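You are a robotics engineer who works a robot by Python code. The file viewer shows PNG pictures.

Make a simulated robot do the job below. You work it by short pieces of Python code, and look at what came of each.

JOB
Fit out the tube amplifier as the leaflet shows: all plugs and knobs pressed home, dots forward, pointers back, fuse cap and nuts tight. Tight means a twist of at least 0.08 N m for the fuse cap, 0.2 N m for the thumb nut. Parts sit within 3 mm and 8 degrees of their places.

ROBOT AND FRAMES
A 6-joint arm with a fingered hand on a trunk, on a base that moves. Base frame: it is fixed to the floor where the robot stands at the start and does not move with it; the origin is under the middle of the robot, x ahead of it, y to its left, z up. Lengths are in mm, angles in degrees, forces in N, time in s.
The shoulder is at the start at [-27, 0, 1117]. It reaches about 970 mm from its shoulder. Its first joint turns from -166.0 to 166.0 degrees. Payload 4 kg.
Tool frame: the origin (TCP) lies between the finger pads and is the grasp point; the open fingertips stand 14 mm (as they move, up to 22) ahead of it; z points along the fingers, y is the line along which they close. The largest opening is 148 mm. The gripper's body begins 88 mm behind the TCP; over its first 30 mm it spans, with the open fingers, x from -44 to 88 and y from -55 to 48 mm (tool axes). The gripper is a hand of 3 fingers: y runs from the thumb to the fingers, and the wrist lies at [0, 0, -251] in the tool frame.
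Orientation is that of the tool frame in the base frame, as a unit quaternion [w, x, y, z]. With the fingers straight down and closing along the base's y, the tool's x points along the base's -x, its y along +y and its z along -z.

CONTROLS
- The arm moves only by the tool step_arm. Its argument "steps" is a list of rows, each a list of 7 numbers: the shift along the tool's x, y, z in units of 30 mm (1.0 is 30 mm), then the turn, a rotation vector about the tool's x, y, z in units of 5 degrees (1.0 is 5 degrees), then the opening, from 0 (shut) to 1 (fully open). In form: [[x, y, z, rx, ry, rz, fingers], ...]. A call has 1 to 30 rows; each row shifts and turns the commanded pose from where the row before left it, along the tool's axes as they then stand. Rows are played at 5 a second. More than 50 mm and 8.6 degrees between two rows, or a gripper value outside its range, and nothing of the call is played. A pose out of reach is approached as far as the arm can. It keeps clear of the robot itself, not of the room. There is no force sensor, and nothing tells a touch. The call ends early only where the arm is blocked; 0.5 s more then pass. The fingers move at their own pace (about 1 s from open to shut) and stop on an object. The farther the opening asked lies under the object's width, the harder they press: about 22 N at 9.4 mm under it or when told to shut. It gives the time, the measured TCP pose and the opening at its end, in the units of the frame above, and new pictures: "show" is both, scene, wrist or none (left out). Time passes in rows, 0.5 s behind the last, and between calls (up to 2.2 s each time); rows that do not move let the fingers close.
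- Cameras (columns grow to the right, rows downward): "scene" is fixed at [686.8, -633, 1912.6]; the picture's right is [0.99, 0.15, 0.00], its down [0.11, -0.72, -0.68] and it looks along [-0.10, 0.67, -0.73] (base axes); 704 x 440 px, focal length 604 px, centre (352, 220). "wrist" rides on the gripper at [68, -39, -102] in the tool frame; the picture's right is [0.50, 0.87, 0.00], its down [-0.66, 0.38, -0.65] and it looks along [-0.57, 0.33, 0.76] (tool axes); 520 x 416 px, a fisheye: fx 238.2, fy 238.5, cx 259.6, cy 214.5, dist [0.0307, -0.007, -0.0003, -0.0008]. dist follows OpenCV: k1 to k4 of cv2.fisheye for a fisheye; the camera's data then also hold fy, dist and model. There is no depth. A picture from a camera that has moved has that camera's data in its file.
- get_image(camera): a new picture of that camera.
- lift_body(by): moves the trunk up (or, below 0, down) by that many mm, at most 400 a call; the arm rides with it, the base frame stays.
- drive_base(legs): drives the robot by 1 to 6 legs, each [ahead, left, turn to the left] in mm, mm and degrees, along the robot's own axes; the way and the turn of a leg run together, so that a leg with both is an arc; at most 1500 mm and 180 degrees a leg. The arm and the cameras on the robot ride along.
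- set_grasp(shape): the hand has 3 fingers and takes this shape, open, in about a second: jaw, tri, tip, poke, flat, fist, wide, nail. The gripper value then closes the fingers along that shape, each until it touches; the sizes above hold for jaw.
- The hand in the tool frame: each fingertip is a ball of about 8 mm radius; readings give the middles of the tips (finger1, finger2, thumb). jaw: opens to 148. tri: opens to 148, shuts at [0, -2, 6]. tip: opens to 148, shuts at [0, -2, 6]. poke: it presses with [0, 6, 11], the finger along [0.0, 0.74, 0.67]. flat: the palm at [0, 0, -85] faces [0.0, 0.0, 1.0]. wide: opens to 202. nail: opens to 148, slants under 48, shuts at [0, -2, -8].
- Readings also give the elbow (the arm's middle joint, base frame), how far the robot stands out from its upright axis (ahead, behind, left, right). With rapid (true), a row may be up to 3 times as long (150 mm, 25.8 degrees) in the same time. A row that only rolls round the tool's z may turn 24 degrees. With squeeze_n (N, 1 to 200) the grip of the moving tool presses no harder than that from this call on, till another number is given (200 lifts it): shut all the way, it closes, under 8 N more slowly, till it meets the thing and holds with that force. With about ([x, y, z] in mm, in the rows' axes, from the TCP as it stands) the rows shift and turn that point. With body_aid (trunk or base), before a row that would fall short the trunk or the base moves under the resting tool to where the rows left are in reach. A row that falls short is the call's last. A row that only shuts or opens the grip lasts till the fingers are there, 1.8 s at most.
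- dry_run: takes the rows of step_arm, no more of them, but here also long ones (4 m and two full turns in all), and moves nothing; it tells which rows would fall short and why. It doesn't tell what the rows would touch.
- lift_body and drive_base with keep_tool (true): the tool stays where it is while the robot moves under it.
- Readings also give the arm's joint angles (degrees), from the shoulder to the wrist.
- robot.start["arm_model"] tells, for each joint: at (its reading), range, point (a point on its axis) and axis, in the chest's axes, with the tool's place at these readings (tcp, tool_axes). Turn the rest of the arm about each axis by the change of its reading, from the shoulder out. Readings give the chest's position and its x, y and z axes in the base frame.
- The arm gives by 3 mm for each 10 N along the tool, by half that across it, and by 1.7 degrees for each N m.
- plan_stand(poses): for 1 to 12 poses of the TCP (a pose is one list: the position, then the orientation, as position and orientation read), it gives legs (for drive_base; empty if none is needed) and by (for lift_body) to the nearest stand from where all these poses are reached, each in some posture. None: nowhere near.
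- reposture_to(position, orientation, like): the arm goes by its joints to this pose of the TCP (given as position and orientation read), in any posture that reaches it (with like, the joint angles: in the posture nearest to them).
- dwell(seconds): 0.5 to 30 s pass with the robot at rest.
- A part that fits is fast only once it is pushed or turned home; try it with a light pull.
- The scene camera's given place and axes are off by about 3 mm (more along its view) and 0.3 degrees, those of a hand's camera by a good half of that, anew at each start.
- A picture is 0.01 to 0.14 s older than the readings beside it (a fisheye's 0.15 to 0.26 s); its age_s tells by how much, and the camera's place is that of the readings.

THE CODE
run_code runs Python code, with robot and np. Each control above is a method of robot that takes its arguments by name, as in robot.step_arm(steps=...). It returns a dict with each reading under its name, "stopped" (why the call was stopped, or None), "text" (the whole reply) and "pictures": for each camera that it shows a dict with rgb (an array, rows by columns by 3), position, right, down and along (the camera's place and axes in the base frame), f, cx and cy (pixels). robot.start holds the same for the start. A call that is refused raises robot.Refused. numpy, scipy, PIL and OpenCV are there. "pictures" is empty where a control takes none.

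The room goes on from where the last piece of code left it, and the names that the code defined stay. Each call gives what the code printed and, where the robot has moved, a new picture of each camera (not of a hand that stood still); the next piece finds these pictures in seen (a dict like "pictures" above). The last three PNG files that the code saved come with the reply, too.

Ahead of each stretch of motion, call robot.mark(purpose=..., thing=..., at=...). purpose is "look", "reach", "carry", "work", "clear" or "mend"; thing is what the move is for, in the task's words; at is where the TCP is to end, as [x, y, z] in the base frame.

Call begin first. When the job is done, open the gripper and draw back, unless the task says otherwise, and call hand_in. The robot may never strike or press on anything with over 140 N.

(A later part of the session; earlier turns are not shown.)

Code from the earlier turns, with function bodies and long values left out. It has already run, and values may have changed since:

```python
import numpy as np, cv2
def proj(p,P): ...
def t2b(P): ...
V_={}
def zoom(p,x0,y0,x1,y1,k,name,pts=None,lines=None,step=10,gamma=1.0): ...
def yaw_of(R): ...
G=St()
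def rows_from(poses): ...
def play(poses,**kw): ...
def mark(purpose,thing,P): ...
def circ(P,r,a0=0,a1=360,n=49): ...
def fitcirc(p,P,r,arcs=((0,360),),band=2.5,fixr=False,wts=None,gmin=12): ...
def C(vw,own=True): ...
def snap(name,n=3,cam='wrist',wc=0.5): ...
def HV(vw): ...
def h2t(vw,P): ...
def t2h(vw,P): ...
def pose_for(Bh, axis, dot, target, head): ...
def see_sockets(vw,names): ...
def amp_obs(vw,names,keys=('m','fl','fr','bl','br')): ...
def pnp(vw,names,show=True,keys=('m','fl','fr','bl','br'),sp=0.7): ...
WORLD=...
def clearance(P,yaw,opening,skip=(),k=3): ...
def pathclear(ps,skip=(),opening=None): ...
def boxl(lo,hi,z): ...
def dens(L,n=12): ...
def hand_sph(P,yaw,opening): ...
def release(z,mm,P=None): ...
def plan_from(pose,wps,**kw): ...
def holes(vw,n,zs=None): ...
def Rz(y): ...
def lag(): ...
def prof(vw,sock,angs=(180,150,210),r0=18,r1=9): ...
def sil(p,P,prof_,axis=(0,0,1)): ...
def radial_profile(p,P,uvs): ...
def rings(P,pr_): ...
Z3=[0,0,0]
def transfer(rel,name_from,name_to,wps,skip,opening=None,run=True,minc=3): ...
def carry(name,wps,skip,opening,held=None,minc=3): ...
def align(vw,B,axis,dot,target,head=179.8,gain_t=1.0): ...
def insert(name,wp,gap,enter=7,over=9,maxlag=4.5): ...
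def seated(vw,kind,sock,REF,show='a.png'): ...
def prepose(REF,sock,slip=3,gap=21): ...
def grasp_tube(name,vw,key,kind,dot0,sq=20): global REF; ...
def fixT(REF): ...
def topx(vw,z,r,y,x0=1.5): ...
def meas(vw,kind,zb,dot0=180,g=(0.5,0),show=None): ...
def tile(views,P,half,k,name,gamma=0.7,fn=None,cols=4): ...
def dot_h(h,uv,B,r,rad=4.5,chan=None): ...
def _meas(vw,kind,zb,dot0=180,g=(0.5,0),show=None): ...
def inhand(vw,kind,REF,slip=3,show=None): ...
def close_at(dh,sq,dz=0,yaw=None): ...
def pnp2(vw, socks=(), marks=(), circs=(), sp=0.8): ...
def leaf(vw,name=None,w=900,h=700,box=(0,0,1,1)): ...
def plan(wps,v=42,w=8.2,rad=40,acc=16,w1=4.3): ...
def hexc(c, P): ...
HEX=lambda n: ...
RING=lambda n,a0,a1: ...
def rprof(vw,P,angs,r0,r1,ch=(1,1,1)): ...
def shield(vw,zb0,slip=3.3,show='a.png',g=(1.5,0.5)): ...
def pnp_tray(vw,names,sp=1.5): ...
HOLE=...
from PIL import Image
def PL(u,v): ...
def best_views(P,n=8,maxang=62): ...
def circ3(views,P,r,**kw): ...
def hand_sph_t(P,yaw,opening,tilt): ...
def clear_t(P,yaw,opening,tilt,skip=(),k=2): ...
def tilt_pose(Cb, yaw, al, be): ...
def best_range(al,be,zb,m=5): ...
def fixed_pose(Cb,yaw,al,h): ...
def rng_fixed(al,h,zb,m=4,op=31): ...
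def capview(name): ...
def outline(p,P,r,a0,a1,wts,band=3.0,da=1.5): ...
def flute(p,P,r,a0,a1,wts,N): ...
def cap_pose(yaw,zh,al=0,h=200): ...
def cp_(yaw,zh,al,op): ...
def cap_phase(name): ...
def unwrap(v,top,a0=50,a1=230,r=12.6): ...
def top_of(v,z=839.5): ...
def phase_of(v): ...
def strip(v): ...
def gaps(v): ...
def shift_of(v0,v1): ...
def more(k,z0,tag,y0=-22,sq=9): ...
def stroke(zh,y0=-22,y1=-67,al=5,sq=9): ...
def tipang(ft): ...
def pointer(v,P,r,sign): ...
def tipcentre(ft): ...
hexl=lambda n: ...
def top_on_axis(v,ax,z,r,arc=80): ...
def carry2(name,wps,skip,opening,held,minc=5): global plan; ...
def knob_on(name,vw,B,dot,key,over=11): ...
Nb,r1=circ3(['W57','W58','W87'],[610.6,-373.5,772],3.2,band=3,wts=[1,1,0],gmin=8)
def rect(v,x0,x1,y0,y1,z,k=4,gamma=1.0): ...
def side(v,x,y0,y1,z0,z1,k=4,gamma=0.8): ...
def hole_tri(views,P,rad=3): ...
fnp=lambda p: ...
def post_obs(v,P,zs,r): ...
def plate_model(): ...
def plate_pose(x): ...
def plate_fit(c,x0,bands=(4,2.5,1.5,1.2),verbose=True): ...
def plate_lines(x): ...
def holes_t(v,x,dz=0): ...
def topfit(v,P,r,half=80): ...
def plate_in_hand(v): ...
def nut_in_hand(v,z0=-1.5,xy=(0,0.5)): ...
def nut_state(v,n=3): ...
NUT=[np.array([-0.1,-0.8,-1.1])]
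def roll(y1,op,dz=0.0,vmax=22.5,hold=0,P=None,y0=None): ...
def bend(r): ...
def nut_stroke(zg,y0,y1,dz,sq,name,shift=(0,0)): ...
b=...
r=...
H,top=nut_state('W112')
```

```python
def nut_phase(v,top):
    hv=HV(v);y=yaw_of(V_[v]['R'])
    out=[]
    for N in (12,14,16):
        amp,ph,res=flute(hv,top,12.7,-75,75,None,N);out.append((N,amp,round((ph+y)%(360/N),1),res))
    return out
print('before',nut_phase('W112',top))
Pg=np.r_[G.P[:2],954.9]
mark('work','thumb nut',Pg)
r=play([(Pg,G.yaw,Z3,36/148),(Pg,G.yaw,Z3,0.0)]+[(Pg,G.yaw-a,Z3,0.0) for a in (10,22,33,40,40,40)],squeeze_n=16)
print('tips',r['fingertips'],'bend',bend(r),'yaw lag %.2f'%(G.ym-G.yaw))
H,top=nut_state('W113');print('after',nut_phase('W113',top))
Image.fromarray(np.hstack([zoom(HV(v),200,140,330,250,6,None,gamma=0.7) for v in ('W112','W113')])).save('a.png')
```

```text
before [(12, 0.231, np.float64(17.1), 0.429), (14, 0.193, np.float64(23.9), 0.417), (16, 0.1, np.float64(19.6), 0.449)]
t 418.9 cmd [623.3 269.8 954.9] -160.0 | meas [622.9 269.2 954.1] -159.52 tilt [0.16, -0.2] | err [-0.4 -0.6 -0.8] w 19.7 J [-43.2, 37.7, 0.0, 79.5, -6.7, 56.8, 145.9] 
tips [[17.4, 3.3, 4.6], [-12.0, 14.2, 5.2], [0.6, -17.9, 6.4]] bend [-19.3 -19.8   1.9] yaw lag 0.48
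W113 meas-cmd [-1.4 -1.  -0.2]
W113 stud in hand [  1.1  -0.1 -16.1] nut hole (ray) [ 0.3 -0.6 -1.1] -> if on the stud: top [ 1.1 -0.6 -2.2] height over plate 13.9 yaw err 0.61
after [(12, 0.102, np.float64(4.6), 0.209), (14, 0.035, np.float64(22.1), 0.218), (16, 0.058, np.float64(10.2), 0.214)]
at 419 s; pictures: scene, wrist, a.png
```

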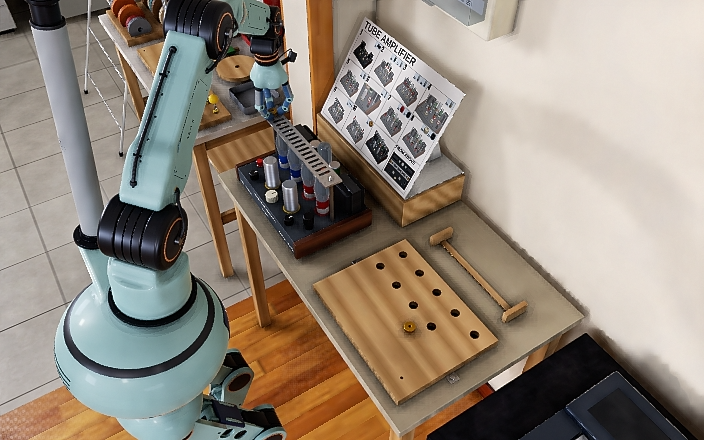

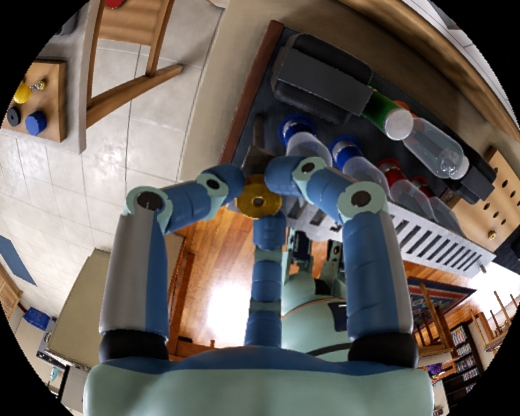

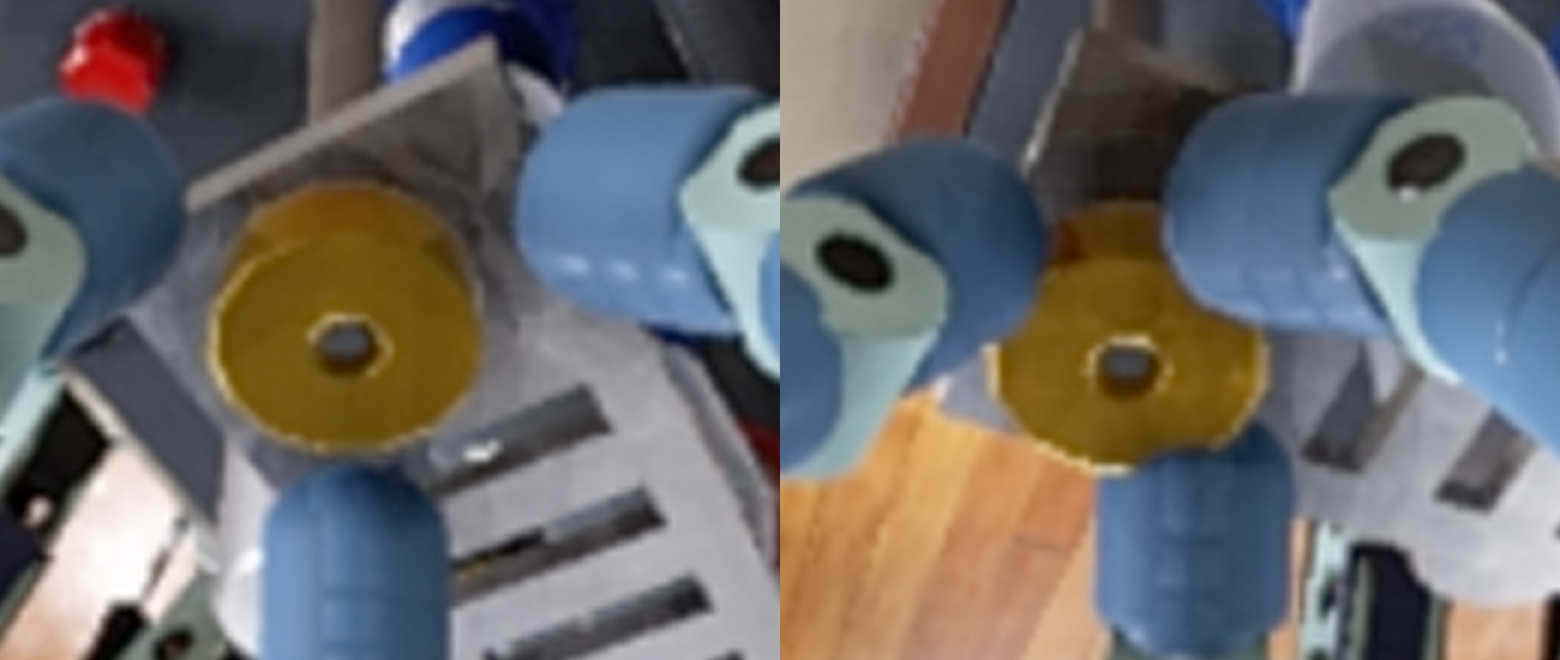

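```python
mark('work','thumb nut',G.P)
r=play([(G.P,G.yaw-a,Z3,0.0) for a in (4,10,14,14,14)],squeeze_n=22)
print('tips',r['fingertips'],'bend',bend(r),'yaw lag %.2f'%(G.ym-G.yaw))
H,top=nut_state('W114')
Image.fromarray(np.hstack([zoom(HV(v),200,140,330,250,6,None,gamma=0.7) for v in ('W113','W114')])).save('a.png')
```

```text
t 420.4 cmd [623.3 269.8 954.9] -174.0 | meas [622.4 274.5 954.5] -174.08 tilt [0.13, -0.22] | err [-0.9  4.7 -0.4] w 5.8 J [-43.5, 38.1, 0.0, 78.6, -6.6, 57.3, 160.6] 
tips [[-6.4, 2.6, -6.3], [-9.5, -10.2, -1.8], [-0.4, -13.6, 5.8]] bend [127.9  77.   -1.7] yaw lag -0.08
W114 meas-cmd [-1.2  4.4 -0.2]
W114 stud in hand [  1.6   4.8 -15.5] nut hole (ray) [-0.7 -2.7 -1.1] -> if on the stud: top [ 1.4 -2.8 -3.8] height over plate 11.7 yaw err 0.24
at 420 s; pictures: scene, wrist, a.png
```

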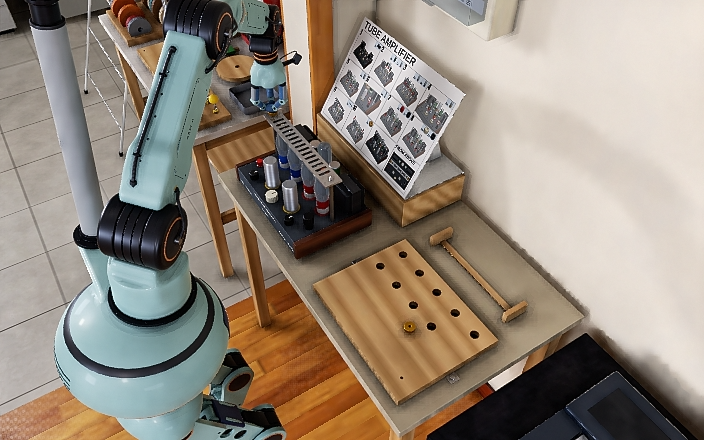

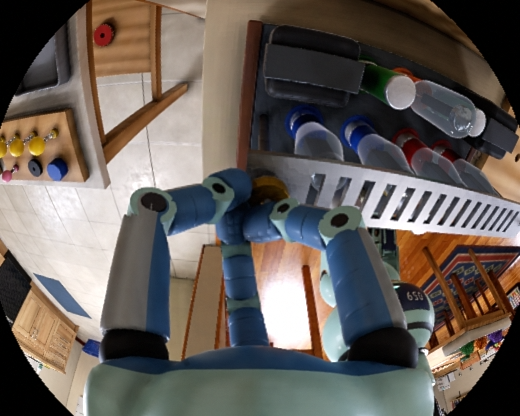

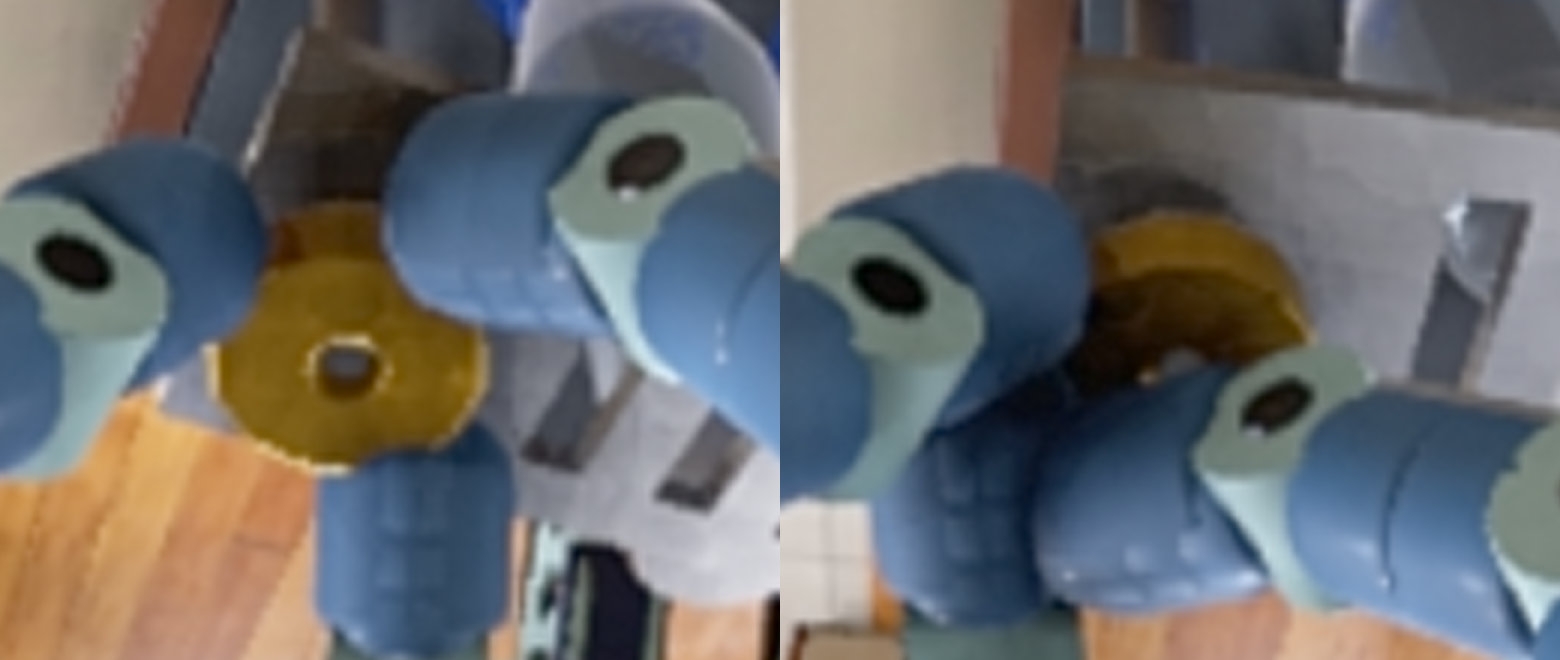

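```python
mark('mend','thumb nut',[*G.P[:2],953.4])
Pu=G.P+[0,0,1.0];Pg=np.r_[G.P[:2],953.4]
r=play([(Pu,G.yaw,Z3,36/148),(Pu,G.yaw,Z3,36/148),(Pu,G.yaw+6,Z3,36/148)]+roll(-110,36,-1.5,P=Pu,y0=G.yaw+6)+[(Pg,-110,Z3,36/148)]*3,squeeze_n=12);print(r['fingertips'],'free yaw lag %.2f'%(G.ym-G.yaw))
NUT[0]=np.array([0,0,-1.1]);H,top=nut_state('W115')
zoom(HV('W115'),200,140,330,250,7,'a.png',gamma=0.7)
```

```text
t 423.1 cmd [623.3 269.8 953.4] -110.0 | meas [621.2 268.5 953.7] -110.02 tilt [-0.12, -0.23] | err [-2.1 -1.3  0.3] w 36.0 J [-43.3, 37.8, 0.0, 79.4, -6.8, 57.0, 96.6] 
[[23.1, 13.5, 6.6], [-22.2, 13.2, 5.7], [0.8, -26.8, 5.6]] free yaw lag -0.02
W115 meas-cmd [-3.1 -1.7  0.3]
W115 stud in hand [  0.2  -0.2 -15.4] nut hole (ray) [-0.5 -0.5 -1.1] -> if on the stud: top [ 0.2 -0.5 -1.9] height over plate 13.5 yaw err 0.26
at 423 s; pictures: scene, wrist, a.png
```

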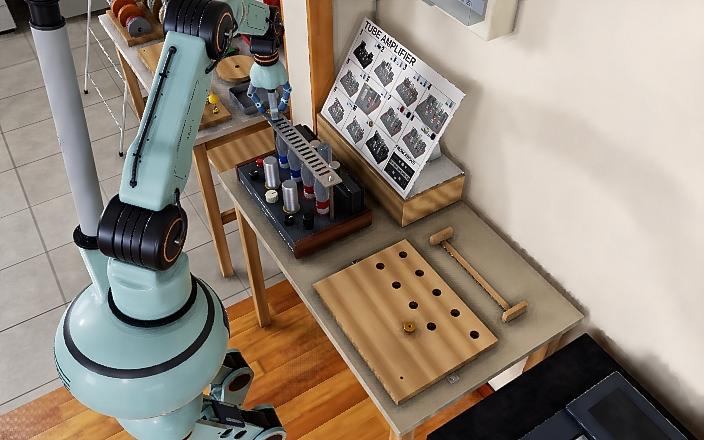

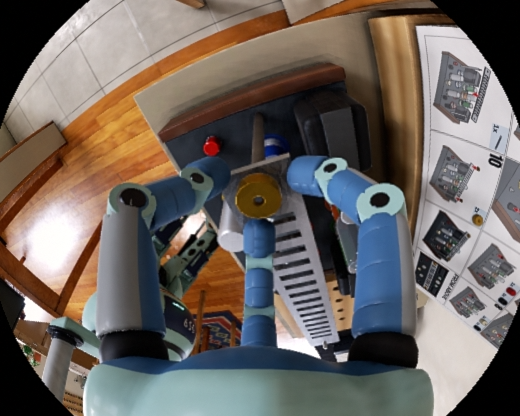

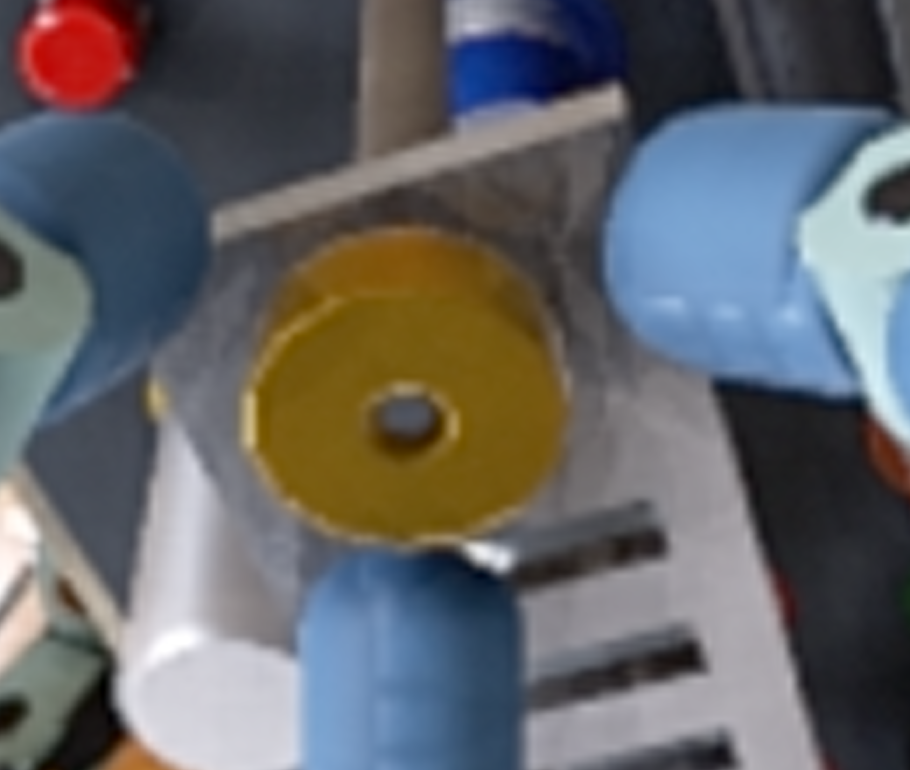

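```python
Pg=G.P-[0,0,0.6]
mark('work','thumb nut',Pg)
r=play([(Pg,G.yaw,Z3,36/148),(Pg,G.yaw,Z3,0.0)]+[(Pg,G.yaw-a,Z3,0.0) for a in (10,24,36,44,44,44)],squeeze_n=12)
print('tips',r['fingertips'],'bend',bend(r),'yaw lag %.2f'%(G.ym-G.yaw))
H,top=nut_state('W116');print('picture pose yaw lag',yaw_of(V_['W116']['R'])-G.yaw)
Image.fromarray(np.hstack([zoom(HV(v),200,140,330,250,6,None,gamma=0.7) for v in ('W115','W116')])).save('a.png')
```

```text
t 425.7 cmd [623.3 269.8 952.8] -154.0 | meas [622.1 268.6 951.4] -153.54 tilt [0.19, 0.17] | err [-1.2 -1.2 -1.4] w 24.1 J [-43.1, 38.0, 0.0, 79.2, -6.4, 57.1, 139.6] 
tips [[15.8, 8.5, 3.9], [-12.3, 12.7, 4.4], [0.4, -19.0, 5.0]] bend [ -1.7 -15.9   1.2] yaw lag 0.46
W116 meas-cmd [-1.9 -1.4 -0.9]
W116 stud in hand [  1.2   0.1 -15. ] nut hole (ray) [ 1.3 -1.  -1.1] -> if on the stud: top [ 1.2 -1.  -1. ] height over plate 14.0 yaw err 0.62
picture pose yaw lag 0.4464188422843449
at 426 s; pictures: scene, wrist, a.png
```

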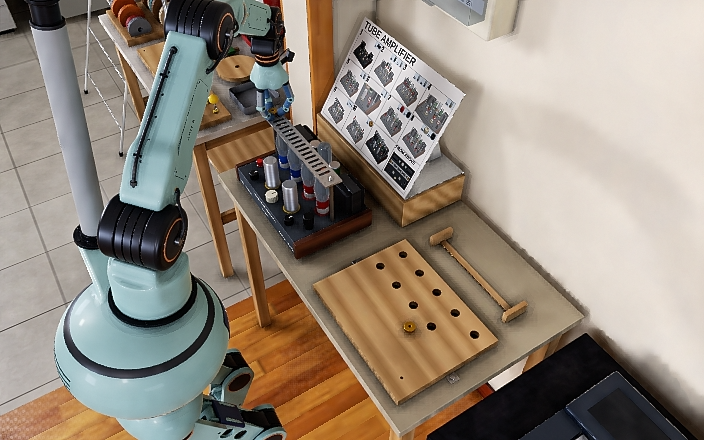

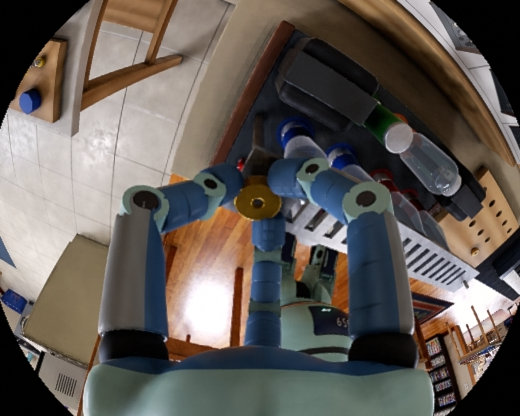

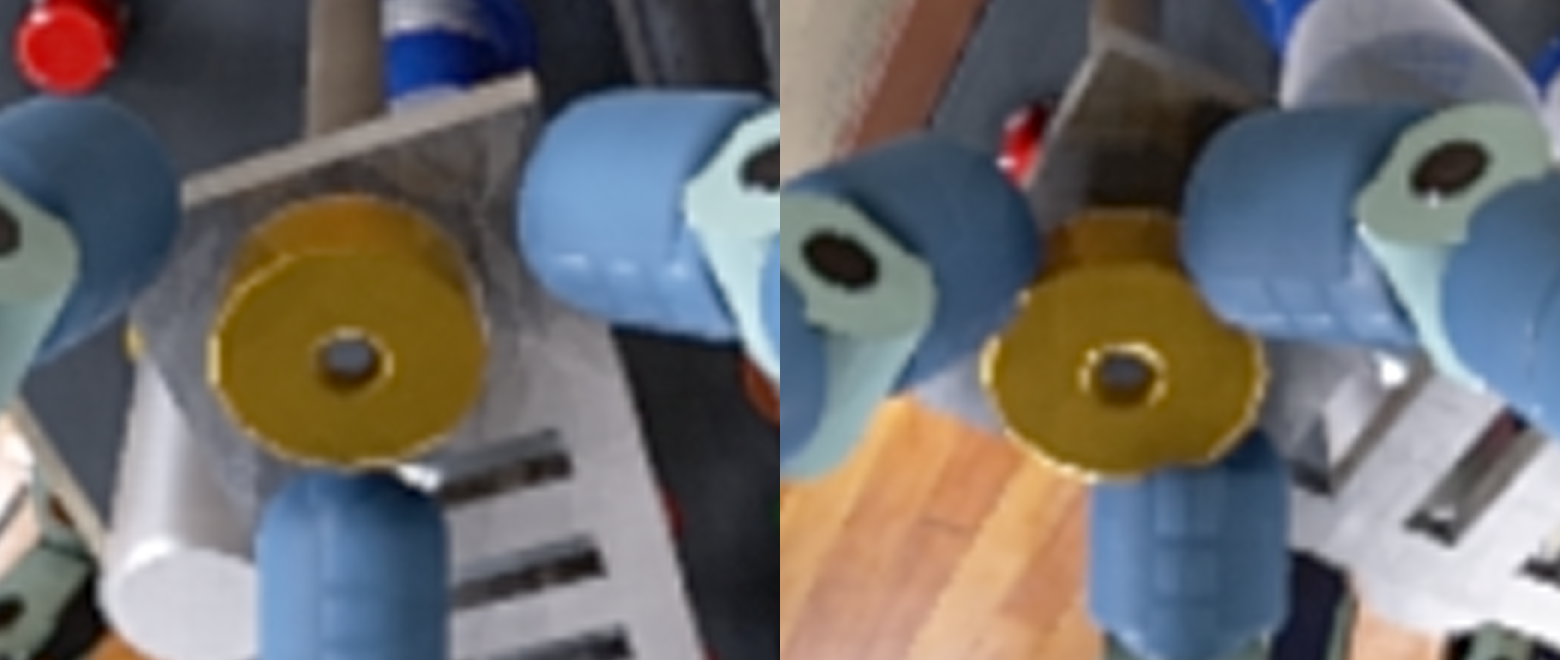

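```python
mark('work','thumb nut',G.P)
r=play([(G.P,G.yaw-a,Z3,0.0) for a in (3,10,16,16,16)],squeeze_n=15)
print('tips',r['fingertips'],'bend',bend(r),'yaw lag %.2f'%(G.ym-G.yaw))
H,top=nut_state('W117');print('picture pose yaw lag',yaw_of(V_['W117']['R'])-G.yaw)
def nut_rect(v,top,k=11):
    hv=HV(v);y=yaw_of(V_[v]['R']);X,Y=np.meshgrid(np.arange(17,-17,-1/k),np.arange(17,-17,-1/k),indexing='ij')
    Q=Rz(-y).apply(np.stack([X,Y,0*X],-1).reshape(-1,3))+top;uv=proj(hv,t2b(Q)).astype(np.float32).reshape(*X.shape,2)
    im=cv2.remap(V_[v]['rgb'].astype(np.float32),uv[...,0],uv[...,1],cv2.INTER_CUBIC).clip(0,255);im=(255*(im/255)**0.7).astype(np.uint8).copy()
    cv2.putText(im,v,(3,14),0,0.5,(0,255,255),1);return im
def nut_top(v,z):
    Q=fitcirc(HV(v),[0,0,z],3.2,band=4,wts=[1,1,0],gmin=8)[0];return Q
Image.fromarray(np.hstack([nut_rect(v,nut_top(v,z)) for v,z in (('W112',-3.5),('W115',-1.6),('W116',-1.1),('W117',-1.1))])).save('a.png')
```

```text
t 427.1 cmd [623.3 269.8 952.8] -170.0 | meas [620.8 273.  952.9] -170.23 tilt [0.0, 0.0] | err [-2.5  3.2  0.1] w 22.2 J [-43.4, 38.1, 0.0, 79.0, -6.5, 57.3, 156.6] 
tips [[14.8, 13.0, 4.7], [-14.8, -7.4, 1.5], [-0.2, -15.6, 4.6]] bend [11.3 56.6 -0.7] yaw lag -0.23
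W117 meas-cmd [-3.3  2.4  0.3]
W117 stud in hand [ -0.    2.3 -14.6] nut hole (ray) [ 0.5  2.4 -1.1] -> if on the stud: top [-0.   2.3 -0.5] height over plate 14.2 yaw err 0.20
picture pose yaw lag -0.12900181592837612
at 427 s; pictures: scene, wrist, a.png
```

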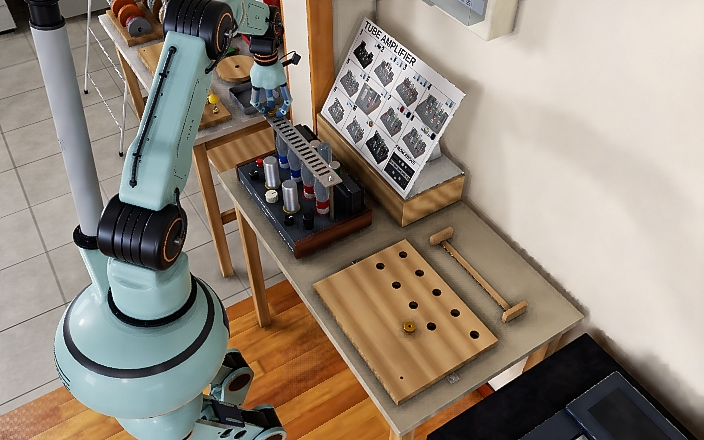

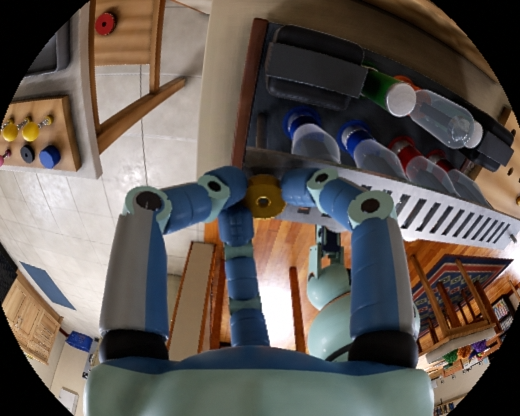

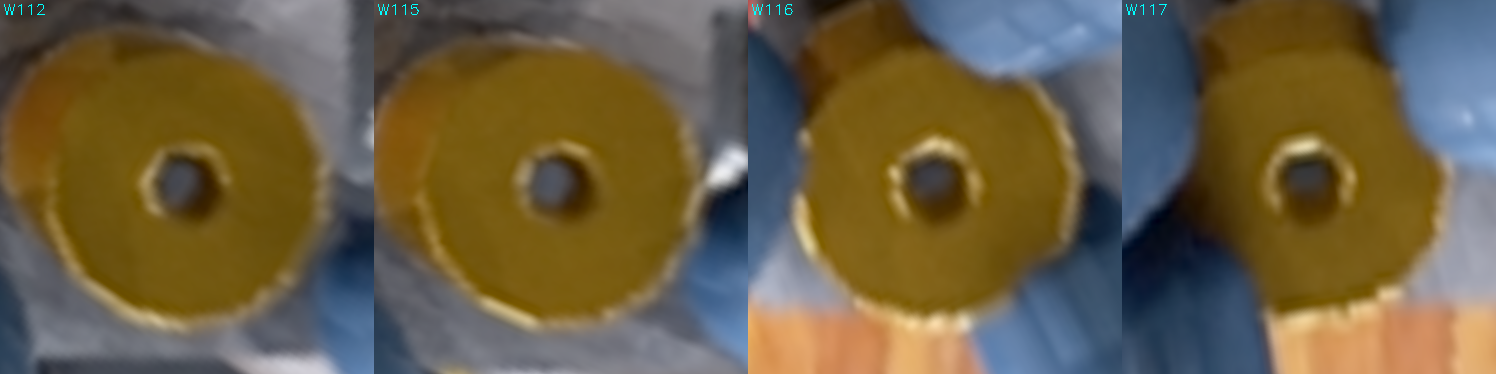

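```python
WORLD['nutL']=('nut',np.array([620.9,268.9,937.]))
rel=[(G.P+[0,0,0.8],G.yaw,Z3,38/148),(G.P+[0,0,1.5],G.yaw,Z3,38/148)]
tgt=np.array([611.1-1.3,-373.2+2.4,776.5])+Rz(-10).apply([0,-0.2,0])
wps=[dict(P=[622.5,269,990],yaw=-165,rad=18),dict(P=[612,-90,990],yaw=-80,rad=60),dict(P=[610,-320,900],yaw=-25,rad=50),dict(P=[*tgt[:2],835],yaw=-10,rad=30),dict(P=[*tgt[:2],803],v=20),dict(P=tgt,v=10)]
ps=plan_from(rel[-1],wps);ps=ps+[ps[-1]]*2
print(len(ps),min((clearance(p[0],p[1],p[3]*148,('tray','nutB'),1)[0],np.round(p[0]).tolist()) for p in ps[1:]))
mark('clear','thumb nut',rel[-1][0]);r=play(rel,squeeze_n=12);print(r['fingertips'])
mark('reach','thumb nut',tgt);play(ps)
w=snap('W118');c=C('W118')
print({k:np.round(proj(c,t2b(v))).tolist() for k,v in HOLE.items()})
```

```text
28 ((24.9, 'nutL'), [622.0, 260.0, 989.0])
t 428.5 cmd [623.3 269.8 954.3] -170.0 | meas [622.2 268.3 954.2] -170.12 tilt [0.0, 0.0] | err [-1.1 -1.4 -0.1] w 37.6 J [-43.2, 37.8, 0.0, 79.3, -6.5, 57.2, 156.4] 
[[23.7, 13.8, 5.9], [-24.1, 14.9, 6.2], [0.2, -26.9, 6.2]]
t 434.2 cmd [ 609.8 -371.   776.5] -10.0 | meas [ 607.3 -371.3  775.8] -10.07 tilt [0.01, -0.16] | err [-2.5 -0.3 -0.7] w 37.5 J [28.7, 43.5, 0.0, 104.9, 9.4, 24.8, -87.1] 
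W118 meas-cmd [-3.1 -0.3 -0.4]
{'f0': [474.0, 208.0], 'f1': [414.0, 219.0], 'f2': [333.0, 231.0], 'f3': [243.0, 243.0], 'f4': [163.0, 251.0], 'b0': [449.0, 257.0], 'b1': [395.0, 269.0], 'b2': [330.0, 281.0], 'b3': [259.0, 289.0], 'b4': [193.0, 293.0]}
at 434 s; pictures: scene, wrist
```

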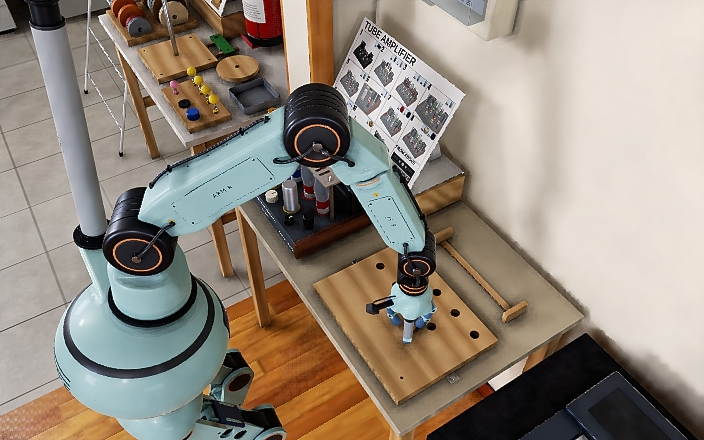

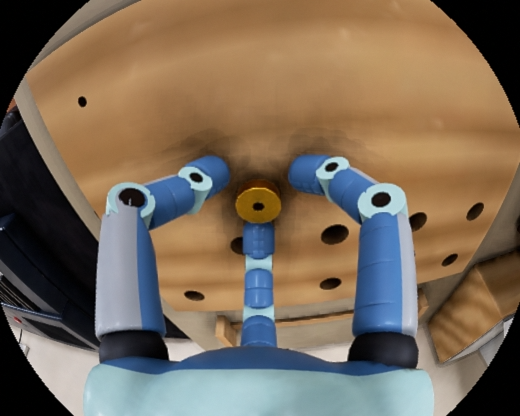

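```python
pnp_tray('W118',['f0','f2','b0','b2','b4'])
c=C('W118')
Q,rr,res,n=fitcirc(c,Nb,3.2,band=3,wts=[1,1,0],gmin=8);print(Q,rr,t2h('W118',Q),t2h('W118',Nb))
zoom(c,215,150,305,245,8,'a.png',gamma=0.8,lines=[circ(Nb,3.2),circ(Nb,13)])
```

```text
pnp W118 res px [0.08, 0.13, 0.06, 0.19, 0.1] hand [ 606.7 -371.5  774.3] -cmd [-3.1 -0.6 -2.2]
[ 611.2 -373.   771.4] 3.0901330474837194 [ 4.8 -0.6 -2.9] [ 4.7 -0.9 -2.9]
at 434 s; pictures: a.png
```

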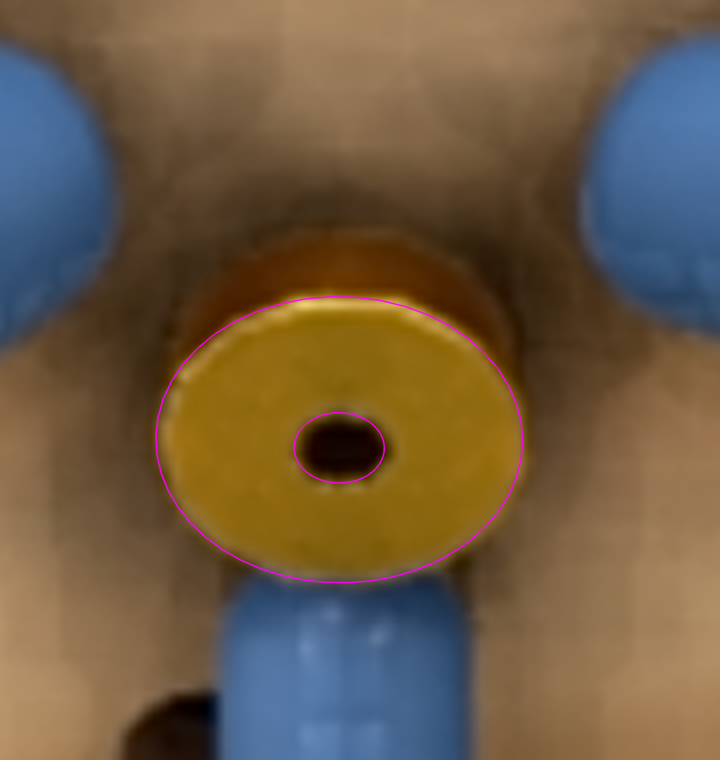

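```python
mark('reach','thumb nut',G.P+[4.6,-1.3,0])
P1=G.P+Rz(G.yaw).apply([4.7,-0.5,0])
r=play([(P1,G.yaw,Z3,38/148),(P1,G.yaw,Z3,36/148),(P1,G.yaw,Z3,0.0)],squeeze_n=12);print(r['fingertips'])
assert 20<G.r['width']<29
G.P=G.P+[-3.0,0,0]
WORLD.pop('nutB',None)
T=np.array([620.2+0.8,-27.1+1.0,970])
wps=[dict(z=820,rad=30),dict(P=[610,-170,980],yaw=70,rad=70),dict(P=[*T[:2],988],yaw=118,v=25,rad=14),dict(P=T,v=8)]
ps=plan(wps)
print(len(ps),pathclear(ps,('tray',),24),robot.dry_run(steps=rows_from(ps[:30]))['text'][:60])
for p in ps[-9:]: print(np.round(p[0]),round(p[1]))
mark('carry','thumb nut',T);r=play(ps+[ps[-1]]*2);print(r['fingertips'],tipcentre(r['fingertips']))
w=snap('W119')
x=plate_in_hand('W119');R,t=plate_pose(x);H=R.apply([0,-148,0])+t;print('hole in hand',H,'normal',R.apply([0,0,1]))
nut_in_hand('W119')
hv=HV('W119')
a=zoom(hv,228,150,293,228,10,None,gamma=0.7,lines=[circ(H,3.5),circ(H,2.8),circ([-0.2,0.2,-1.5],13),circ([-0.2,0.2,-9.5],13)]);b=zoom(hv,228,150,293,228,10,None,gamma=0.7)
Image.fromarray(np.hstack([a,b])).save('a.png')
```

```text
t 435.8 cmd [ 614.3 -372.3  776.5] -10.0 | meas [ 612.  -373.   777.2] -10.18 tilt [0.01, -0.16] | err [-2.3 -0.7  0.7] w 21.1 J [28.6, 43.8, 0.0, 103.8, 9.1, 25.5, -86.6] 
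[[15.9, 9.3, 6.1], [-15.9, 8.7, 5.1], [0.5, -17.2, 6.2]]
23 (14.5, 'postR', [621.0, -26.0, 970.0]) every row is in reach
fingertips at the last pose, as now be
[ 614. -116.  983.] 88
[ 615. -101.  984.] 93
[616. -87. 985.] 98
[617. -72. 985.] 103
[619. -58. 986.] 107
[620. -43. 987.] 112
[621. -30. 986.] 117
[621. -26. 978.] 118
[621. -26. 970.] 118
t 441.1 cmd [621.  -26.1 970. ] 118.0 | meas [622.7 -26.3 969.8] 118.08 tilt [0.11, 0.05] | err [ 1.7 -0.2 -0.2] w 21.1 J [-13.8, 16.5, 0.0, 111.6, -2.6, 44.2, -162.8] 
[[15.9, 9.3, 6.1], [-16.0, 9.4, 4.8], [0.5, -17.2, 6.2]] (array([0.5, 0.7]), 18.069009230285367)
W119 meas-cmd [ 0.8 -0.3  0.3]
plate [130.74, -68.2, -33.03, -0.03, 0.28, -118.54, -0.28, -0.23] n 121 med res 0.1
hole in hand [  0.7   2.5 -32.4] normal [0. 0. 1.]
z -3.5 rim [ 0.9 -0.  -3.5] 13.1 hole [ 1.2 -0.2 -3.5] 3.22
z -1.5 rim [-0.6 -0.  -1.5] 12.85 hole [-0.3 -0.2 -1.5] 3.16
z 0.5 rim [-2.1 -0.   0.5] 12.6 hole [-1.9 -0.2  0.5] 3.1
at 441 s; pictures: scene, wrist, a.png
```

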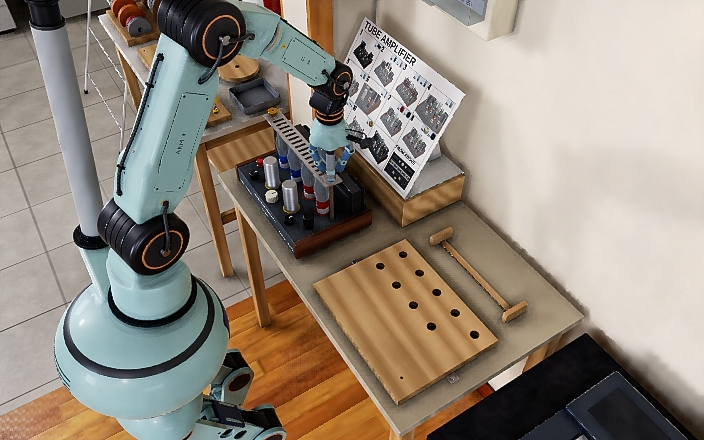

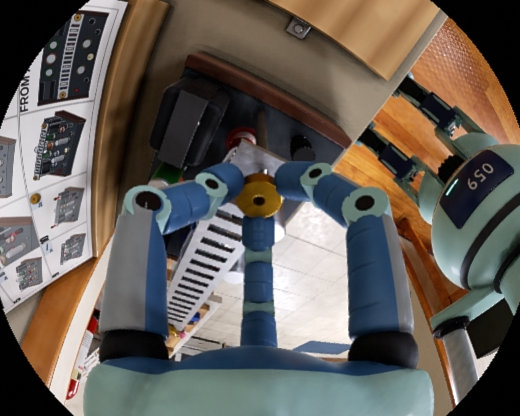

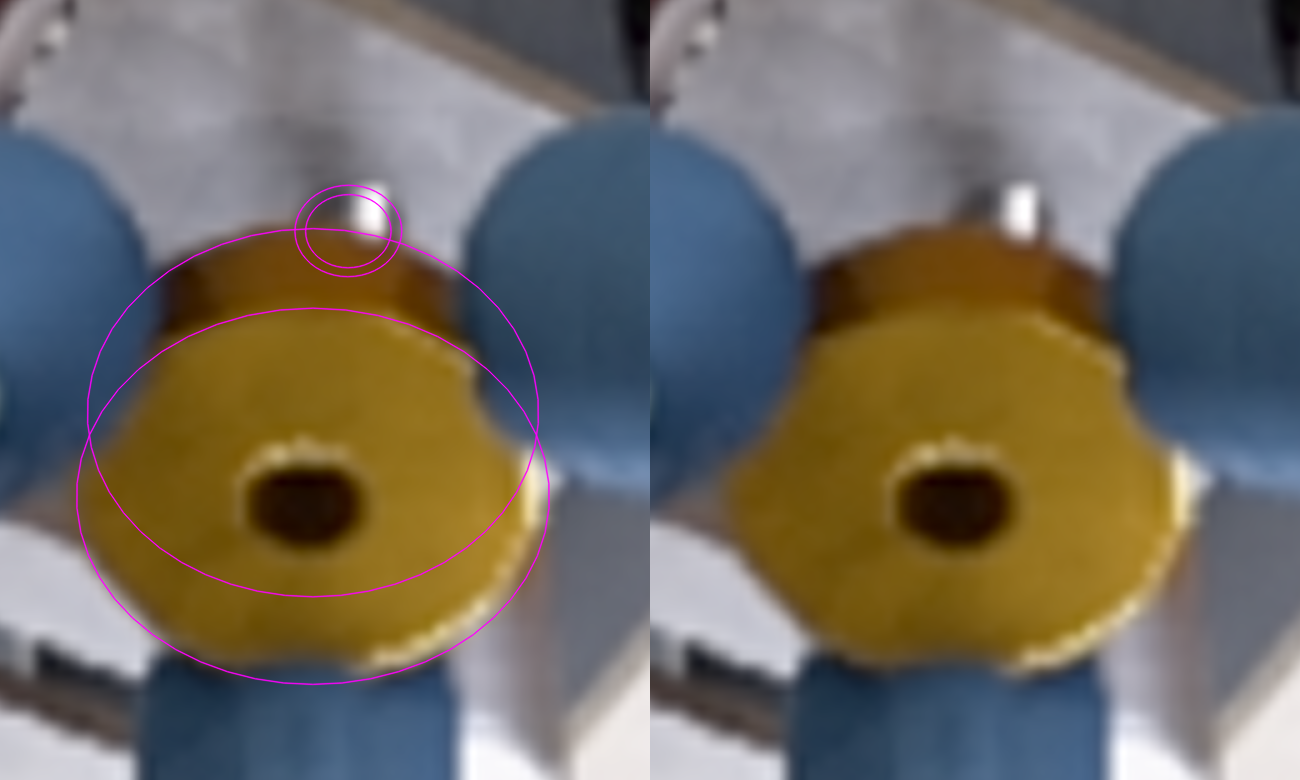

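```python
SIDE=-1;NUT[0]=np.array([0,-0.2,-1.8])
P1=G.P+Rz(G.yaw).apply([0.7,2.8,0]);z0=P1[2]
mark('carry','thumb nut',P1-[0,0,13.8])
r=play([(P1-[0,0,z],G.yaw,Z3,0) for z in (1,3,5.5,7.5,8)])
H,top=nut_state('W120')
if -H[2]<26.2 and abs(NUT[0][0])<1:
    P1=G.P+Rz(G.yaw).apply([np.clip(H[0]-NUT[0][0],-0.6,0.6)*0.5,np.clip(H[1]-NUT[0][1],-0.6,0.6),0])
    r=play([(P1-[0,0,z],G.yaw,Z3,0) for z in (2.5,4.8,5.8,5.8)]);print(r['fingertips'])
    H,top=nut_state('W121')
```

```text
t 442.2 cmd [618.2 -26.8 962. ] 118.0 | meas [620.6 -26.9 962.9] 118.08 tilt [0.11, 0.05] | err [ 2.4 -0.1  0.9] w 21.1 J [-13.7, 17.0, 0.0, 112.5, -2.6, 42.8, -162.8] 
W120 meas-cmd [ 1.2 -0.3  1. ]
W120 stud in hand [  0.1  -0.2 -24.8] nut hole (ray) [-0.  -0.3 -1.8] -> if on the stud: top [ 0.1 -0.3 -2. ] height over plate 22.7 yaw err 0.26
t 443.1 cmd [618.1 -26.8 956.2] 118.0 | meas [619.6 -26.9 957.4] 118.08 tilt [0.05, -0.11] | err [ 1.6 -0.2  1.2] w 21.9 J [-13.7, 17.3, 0.0, 112.8, -2.6, 42.0, -162.8] 
[[15.9, 8.2, 5.3], [-15.5, 8.0, 4.8], [0.5, -17.2, 6.2]]
W121 meas-cmd [ 0.8 -0.4  1.4]
W121 stud in hand [  0.3  -0.2 -19.8] nut hole (ray) [ 0.4 -0.9 -1.8] -> if on the stud: top [ 0.3 -0.9 -1.7] height over plate 18.1 yaw err 0.24
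at 443 s; pictures: scene, wrist
```

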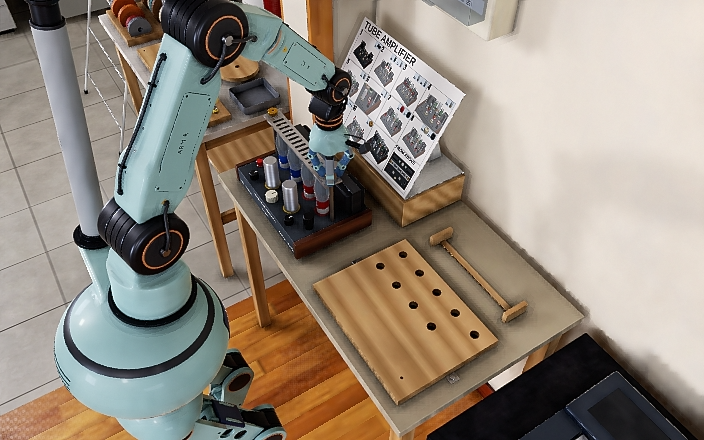

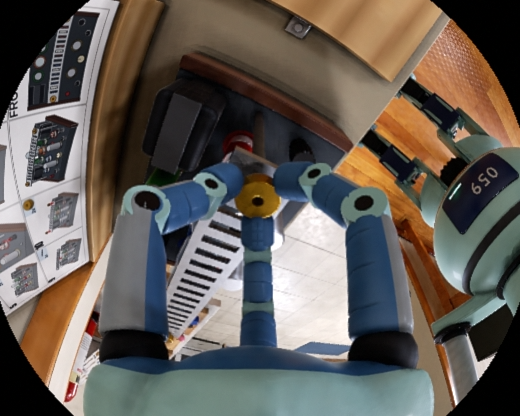

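```python
mark('work','thumb nut',[*G.P[:2],952])
r=play([(G.P-[0,0,0.6],G.yaw-6,Z3,0)]+roll(-206,0,-1.0,P=G.P-[0,0,0.6],y0=G.yaw-6,hold=2),squeeze_n=10);print('bend',bend(r))
H,top=nut_state('W122')
for i,zg in enumerate((955.5,954.6)):
    sh=Rz(G.yaw).apply([H[0],H[1],0])[:2]*0.4
    H,top,b=nut_stroke(zg,118,-206,-0.9,10,'W123_%d'%i,shift=sh)
    if abs(b).max()>9: break
zoom(HV(list(V_)[-1]),180,100,400,260,4.5,'a.png',gamma=0.7)
```

```text
t 447.1 cmd [618.1 -26.8 954.6] -206.0 | meas [620.  -26.5 956.2] -206.16 tilt [-0.09, -0.08] | err [1.9 0.2 1.6] w 21.9 J [-13.8, 17.5, 0.0, 112.8, -3.0, 41.9, 161.8] 
bend [ 3.1  2.7 -2.1]
W122 meas-cmd [1.  0.  2.6]
W122 stud in hand [ -0.4   0.1 -17.8] nut hole (ray) [ 0.4 -0.9 -1.8] -> if on the stud: top [-0.4 -0.9 -0.8] height over plate 17.0 yaw err 0.47
t 456.7 cmd [618.2 -26.9 954.2] -206.0 | meas [620.8 -27.8 952.8] -206.39 tilt [0.39, -0.27] | err [ 2.6 -0.9 -1.4] w 22.0 J [-13.6, 17.7, 0.0, 113.1, -2.6, 41.2, 161.5] 
tips [[15.3, 9.5, 5.7], [-15.3, 9.3, 5.6], [-0.7, -18.7, 6.3]] bend [ 1.8 -1.3 -2.1] yaw lag -0.39
W123_0 meas-cmd [ 1.6 -1.3 -1.2]
W123_0 stud in hand [  0.5  -0.4 -15.1] nut hole (ray) [ 2.7 -1.1 -1.8] -> if on the stud: top [ 0.5 -1.1  1. ] height over plate 16.1 yaw err 0.02
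t 466.2 cmd [618.1 -26.6 953.3] -206.0 | meas [619.6 -29.3 953. ] -206.50 tilt [-0.17, -0.15] | err [ 1.5 -2.6 -0.3] w 21.4 J [-13.7, 17.7, 0.0, 113.2, -3.1, 41.2, 162.2] 
tips [[12.5, 8.9, 5.3], [-12.0, 12.5, 6.0], [0.4, -20.8, 6.3]] bend [  5.5 -16.2   1.1] yaw lag -0.50
W123_1 meas-cmd [ 0.  -2.8 -0.2]
W123_1 stud in hand [  0.1  -2.7 -15. ] nut hole (ray) [ 1.8 -3.2 -1.8] -> if on the stud: top [ 0.  -3.2  0.5] height over plate 15.5 yaw err -0.48
at 466 s; pictures: scene, wrist, a.png
```

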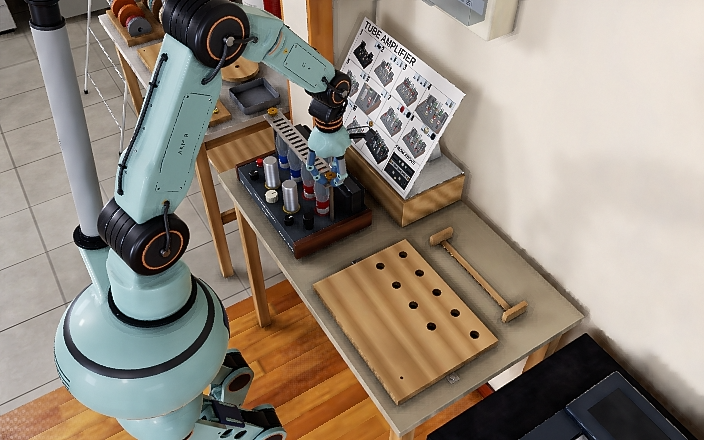

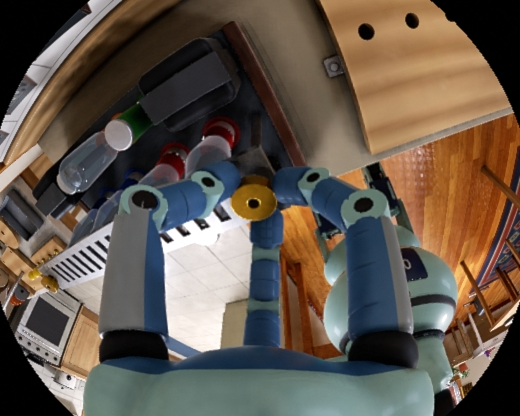

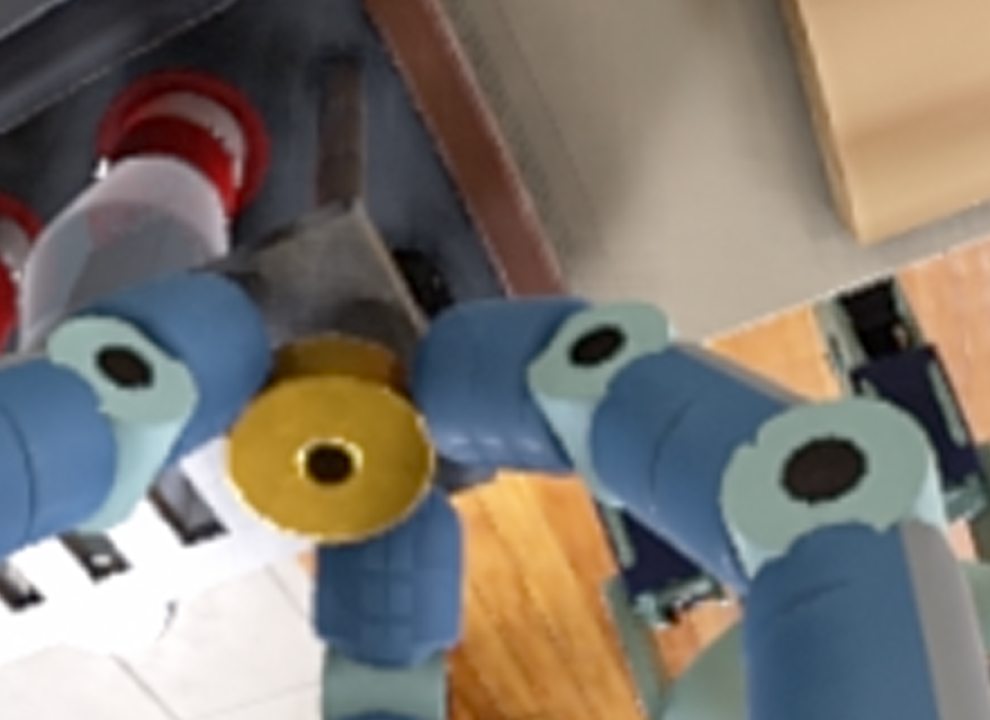

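```python
mark('work','right thumb nut',np.r_[G.P[:2],955.2])
out=nut_stroke(955.4,118,-206,-0.8,10,'W124')
print(out)
```

```text
t 476.5 cmd [618.1 -26.6 954.2] -206.0 | meas [619.2 -27.4 952.2] -206.39 tilt [0.0, 0.0] | err [ 1.1 -0.8 -2. ] w 24.2 J [-13.7, 17.9, 0.0, 113.0, -2.9, 41.4, 162.0] 
tips [[14.7, 8.9, 5.4], [-15.3, 9.0, 4.5], [0.2, -20.8, 4.5]] bend [ 1.2 -0.5  0.6] yaw lag -0.39
W124 meas-cmd [ 0.6 -1.2 -2. ]
W124 stud in hand [  0.3  -0.9 -14.4] nut hole (ray) [ 1.3 -1.5 -1.8] -> if on the stud: top [ 0.2 -1.5 -0.5] height over plate 13.9 yaw err -0.29
(array([  0.3,  -0.9, -14.4]), array([ 0.2, -1.5, -0.5]), array([ 1.2, -0.5,  0.6]))
at 476 s; pictures: scene, wrist
```

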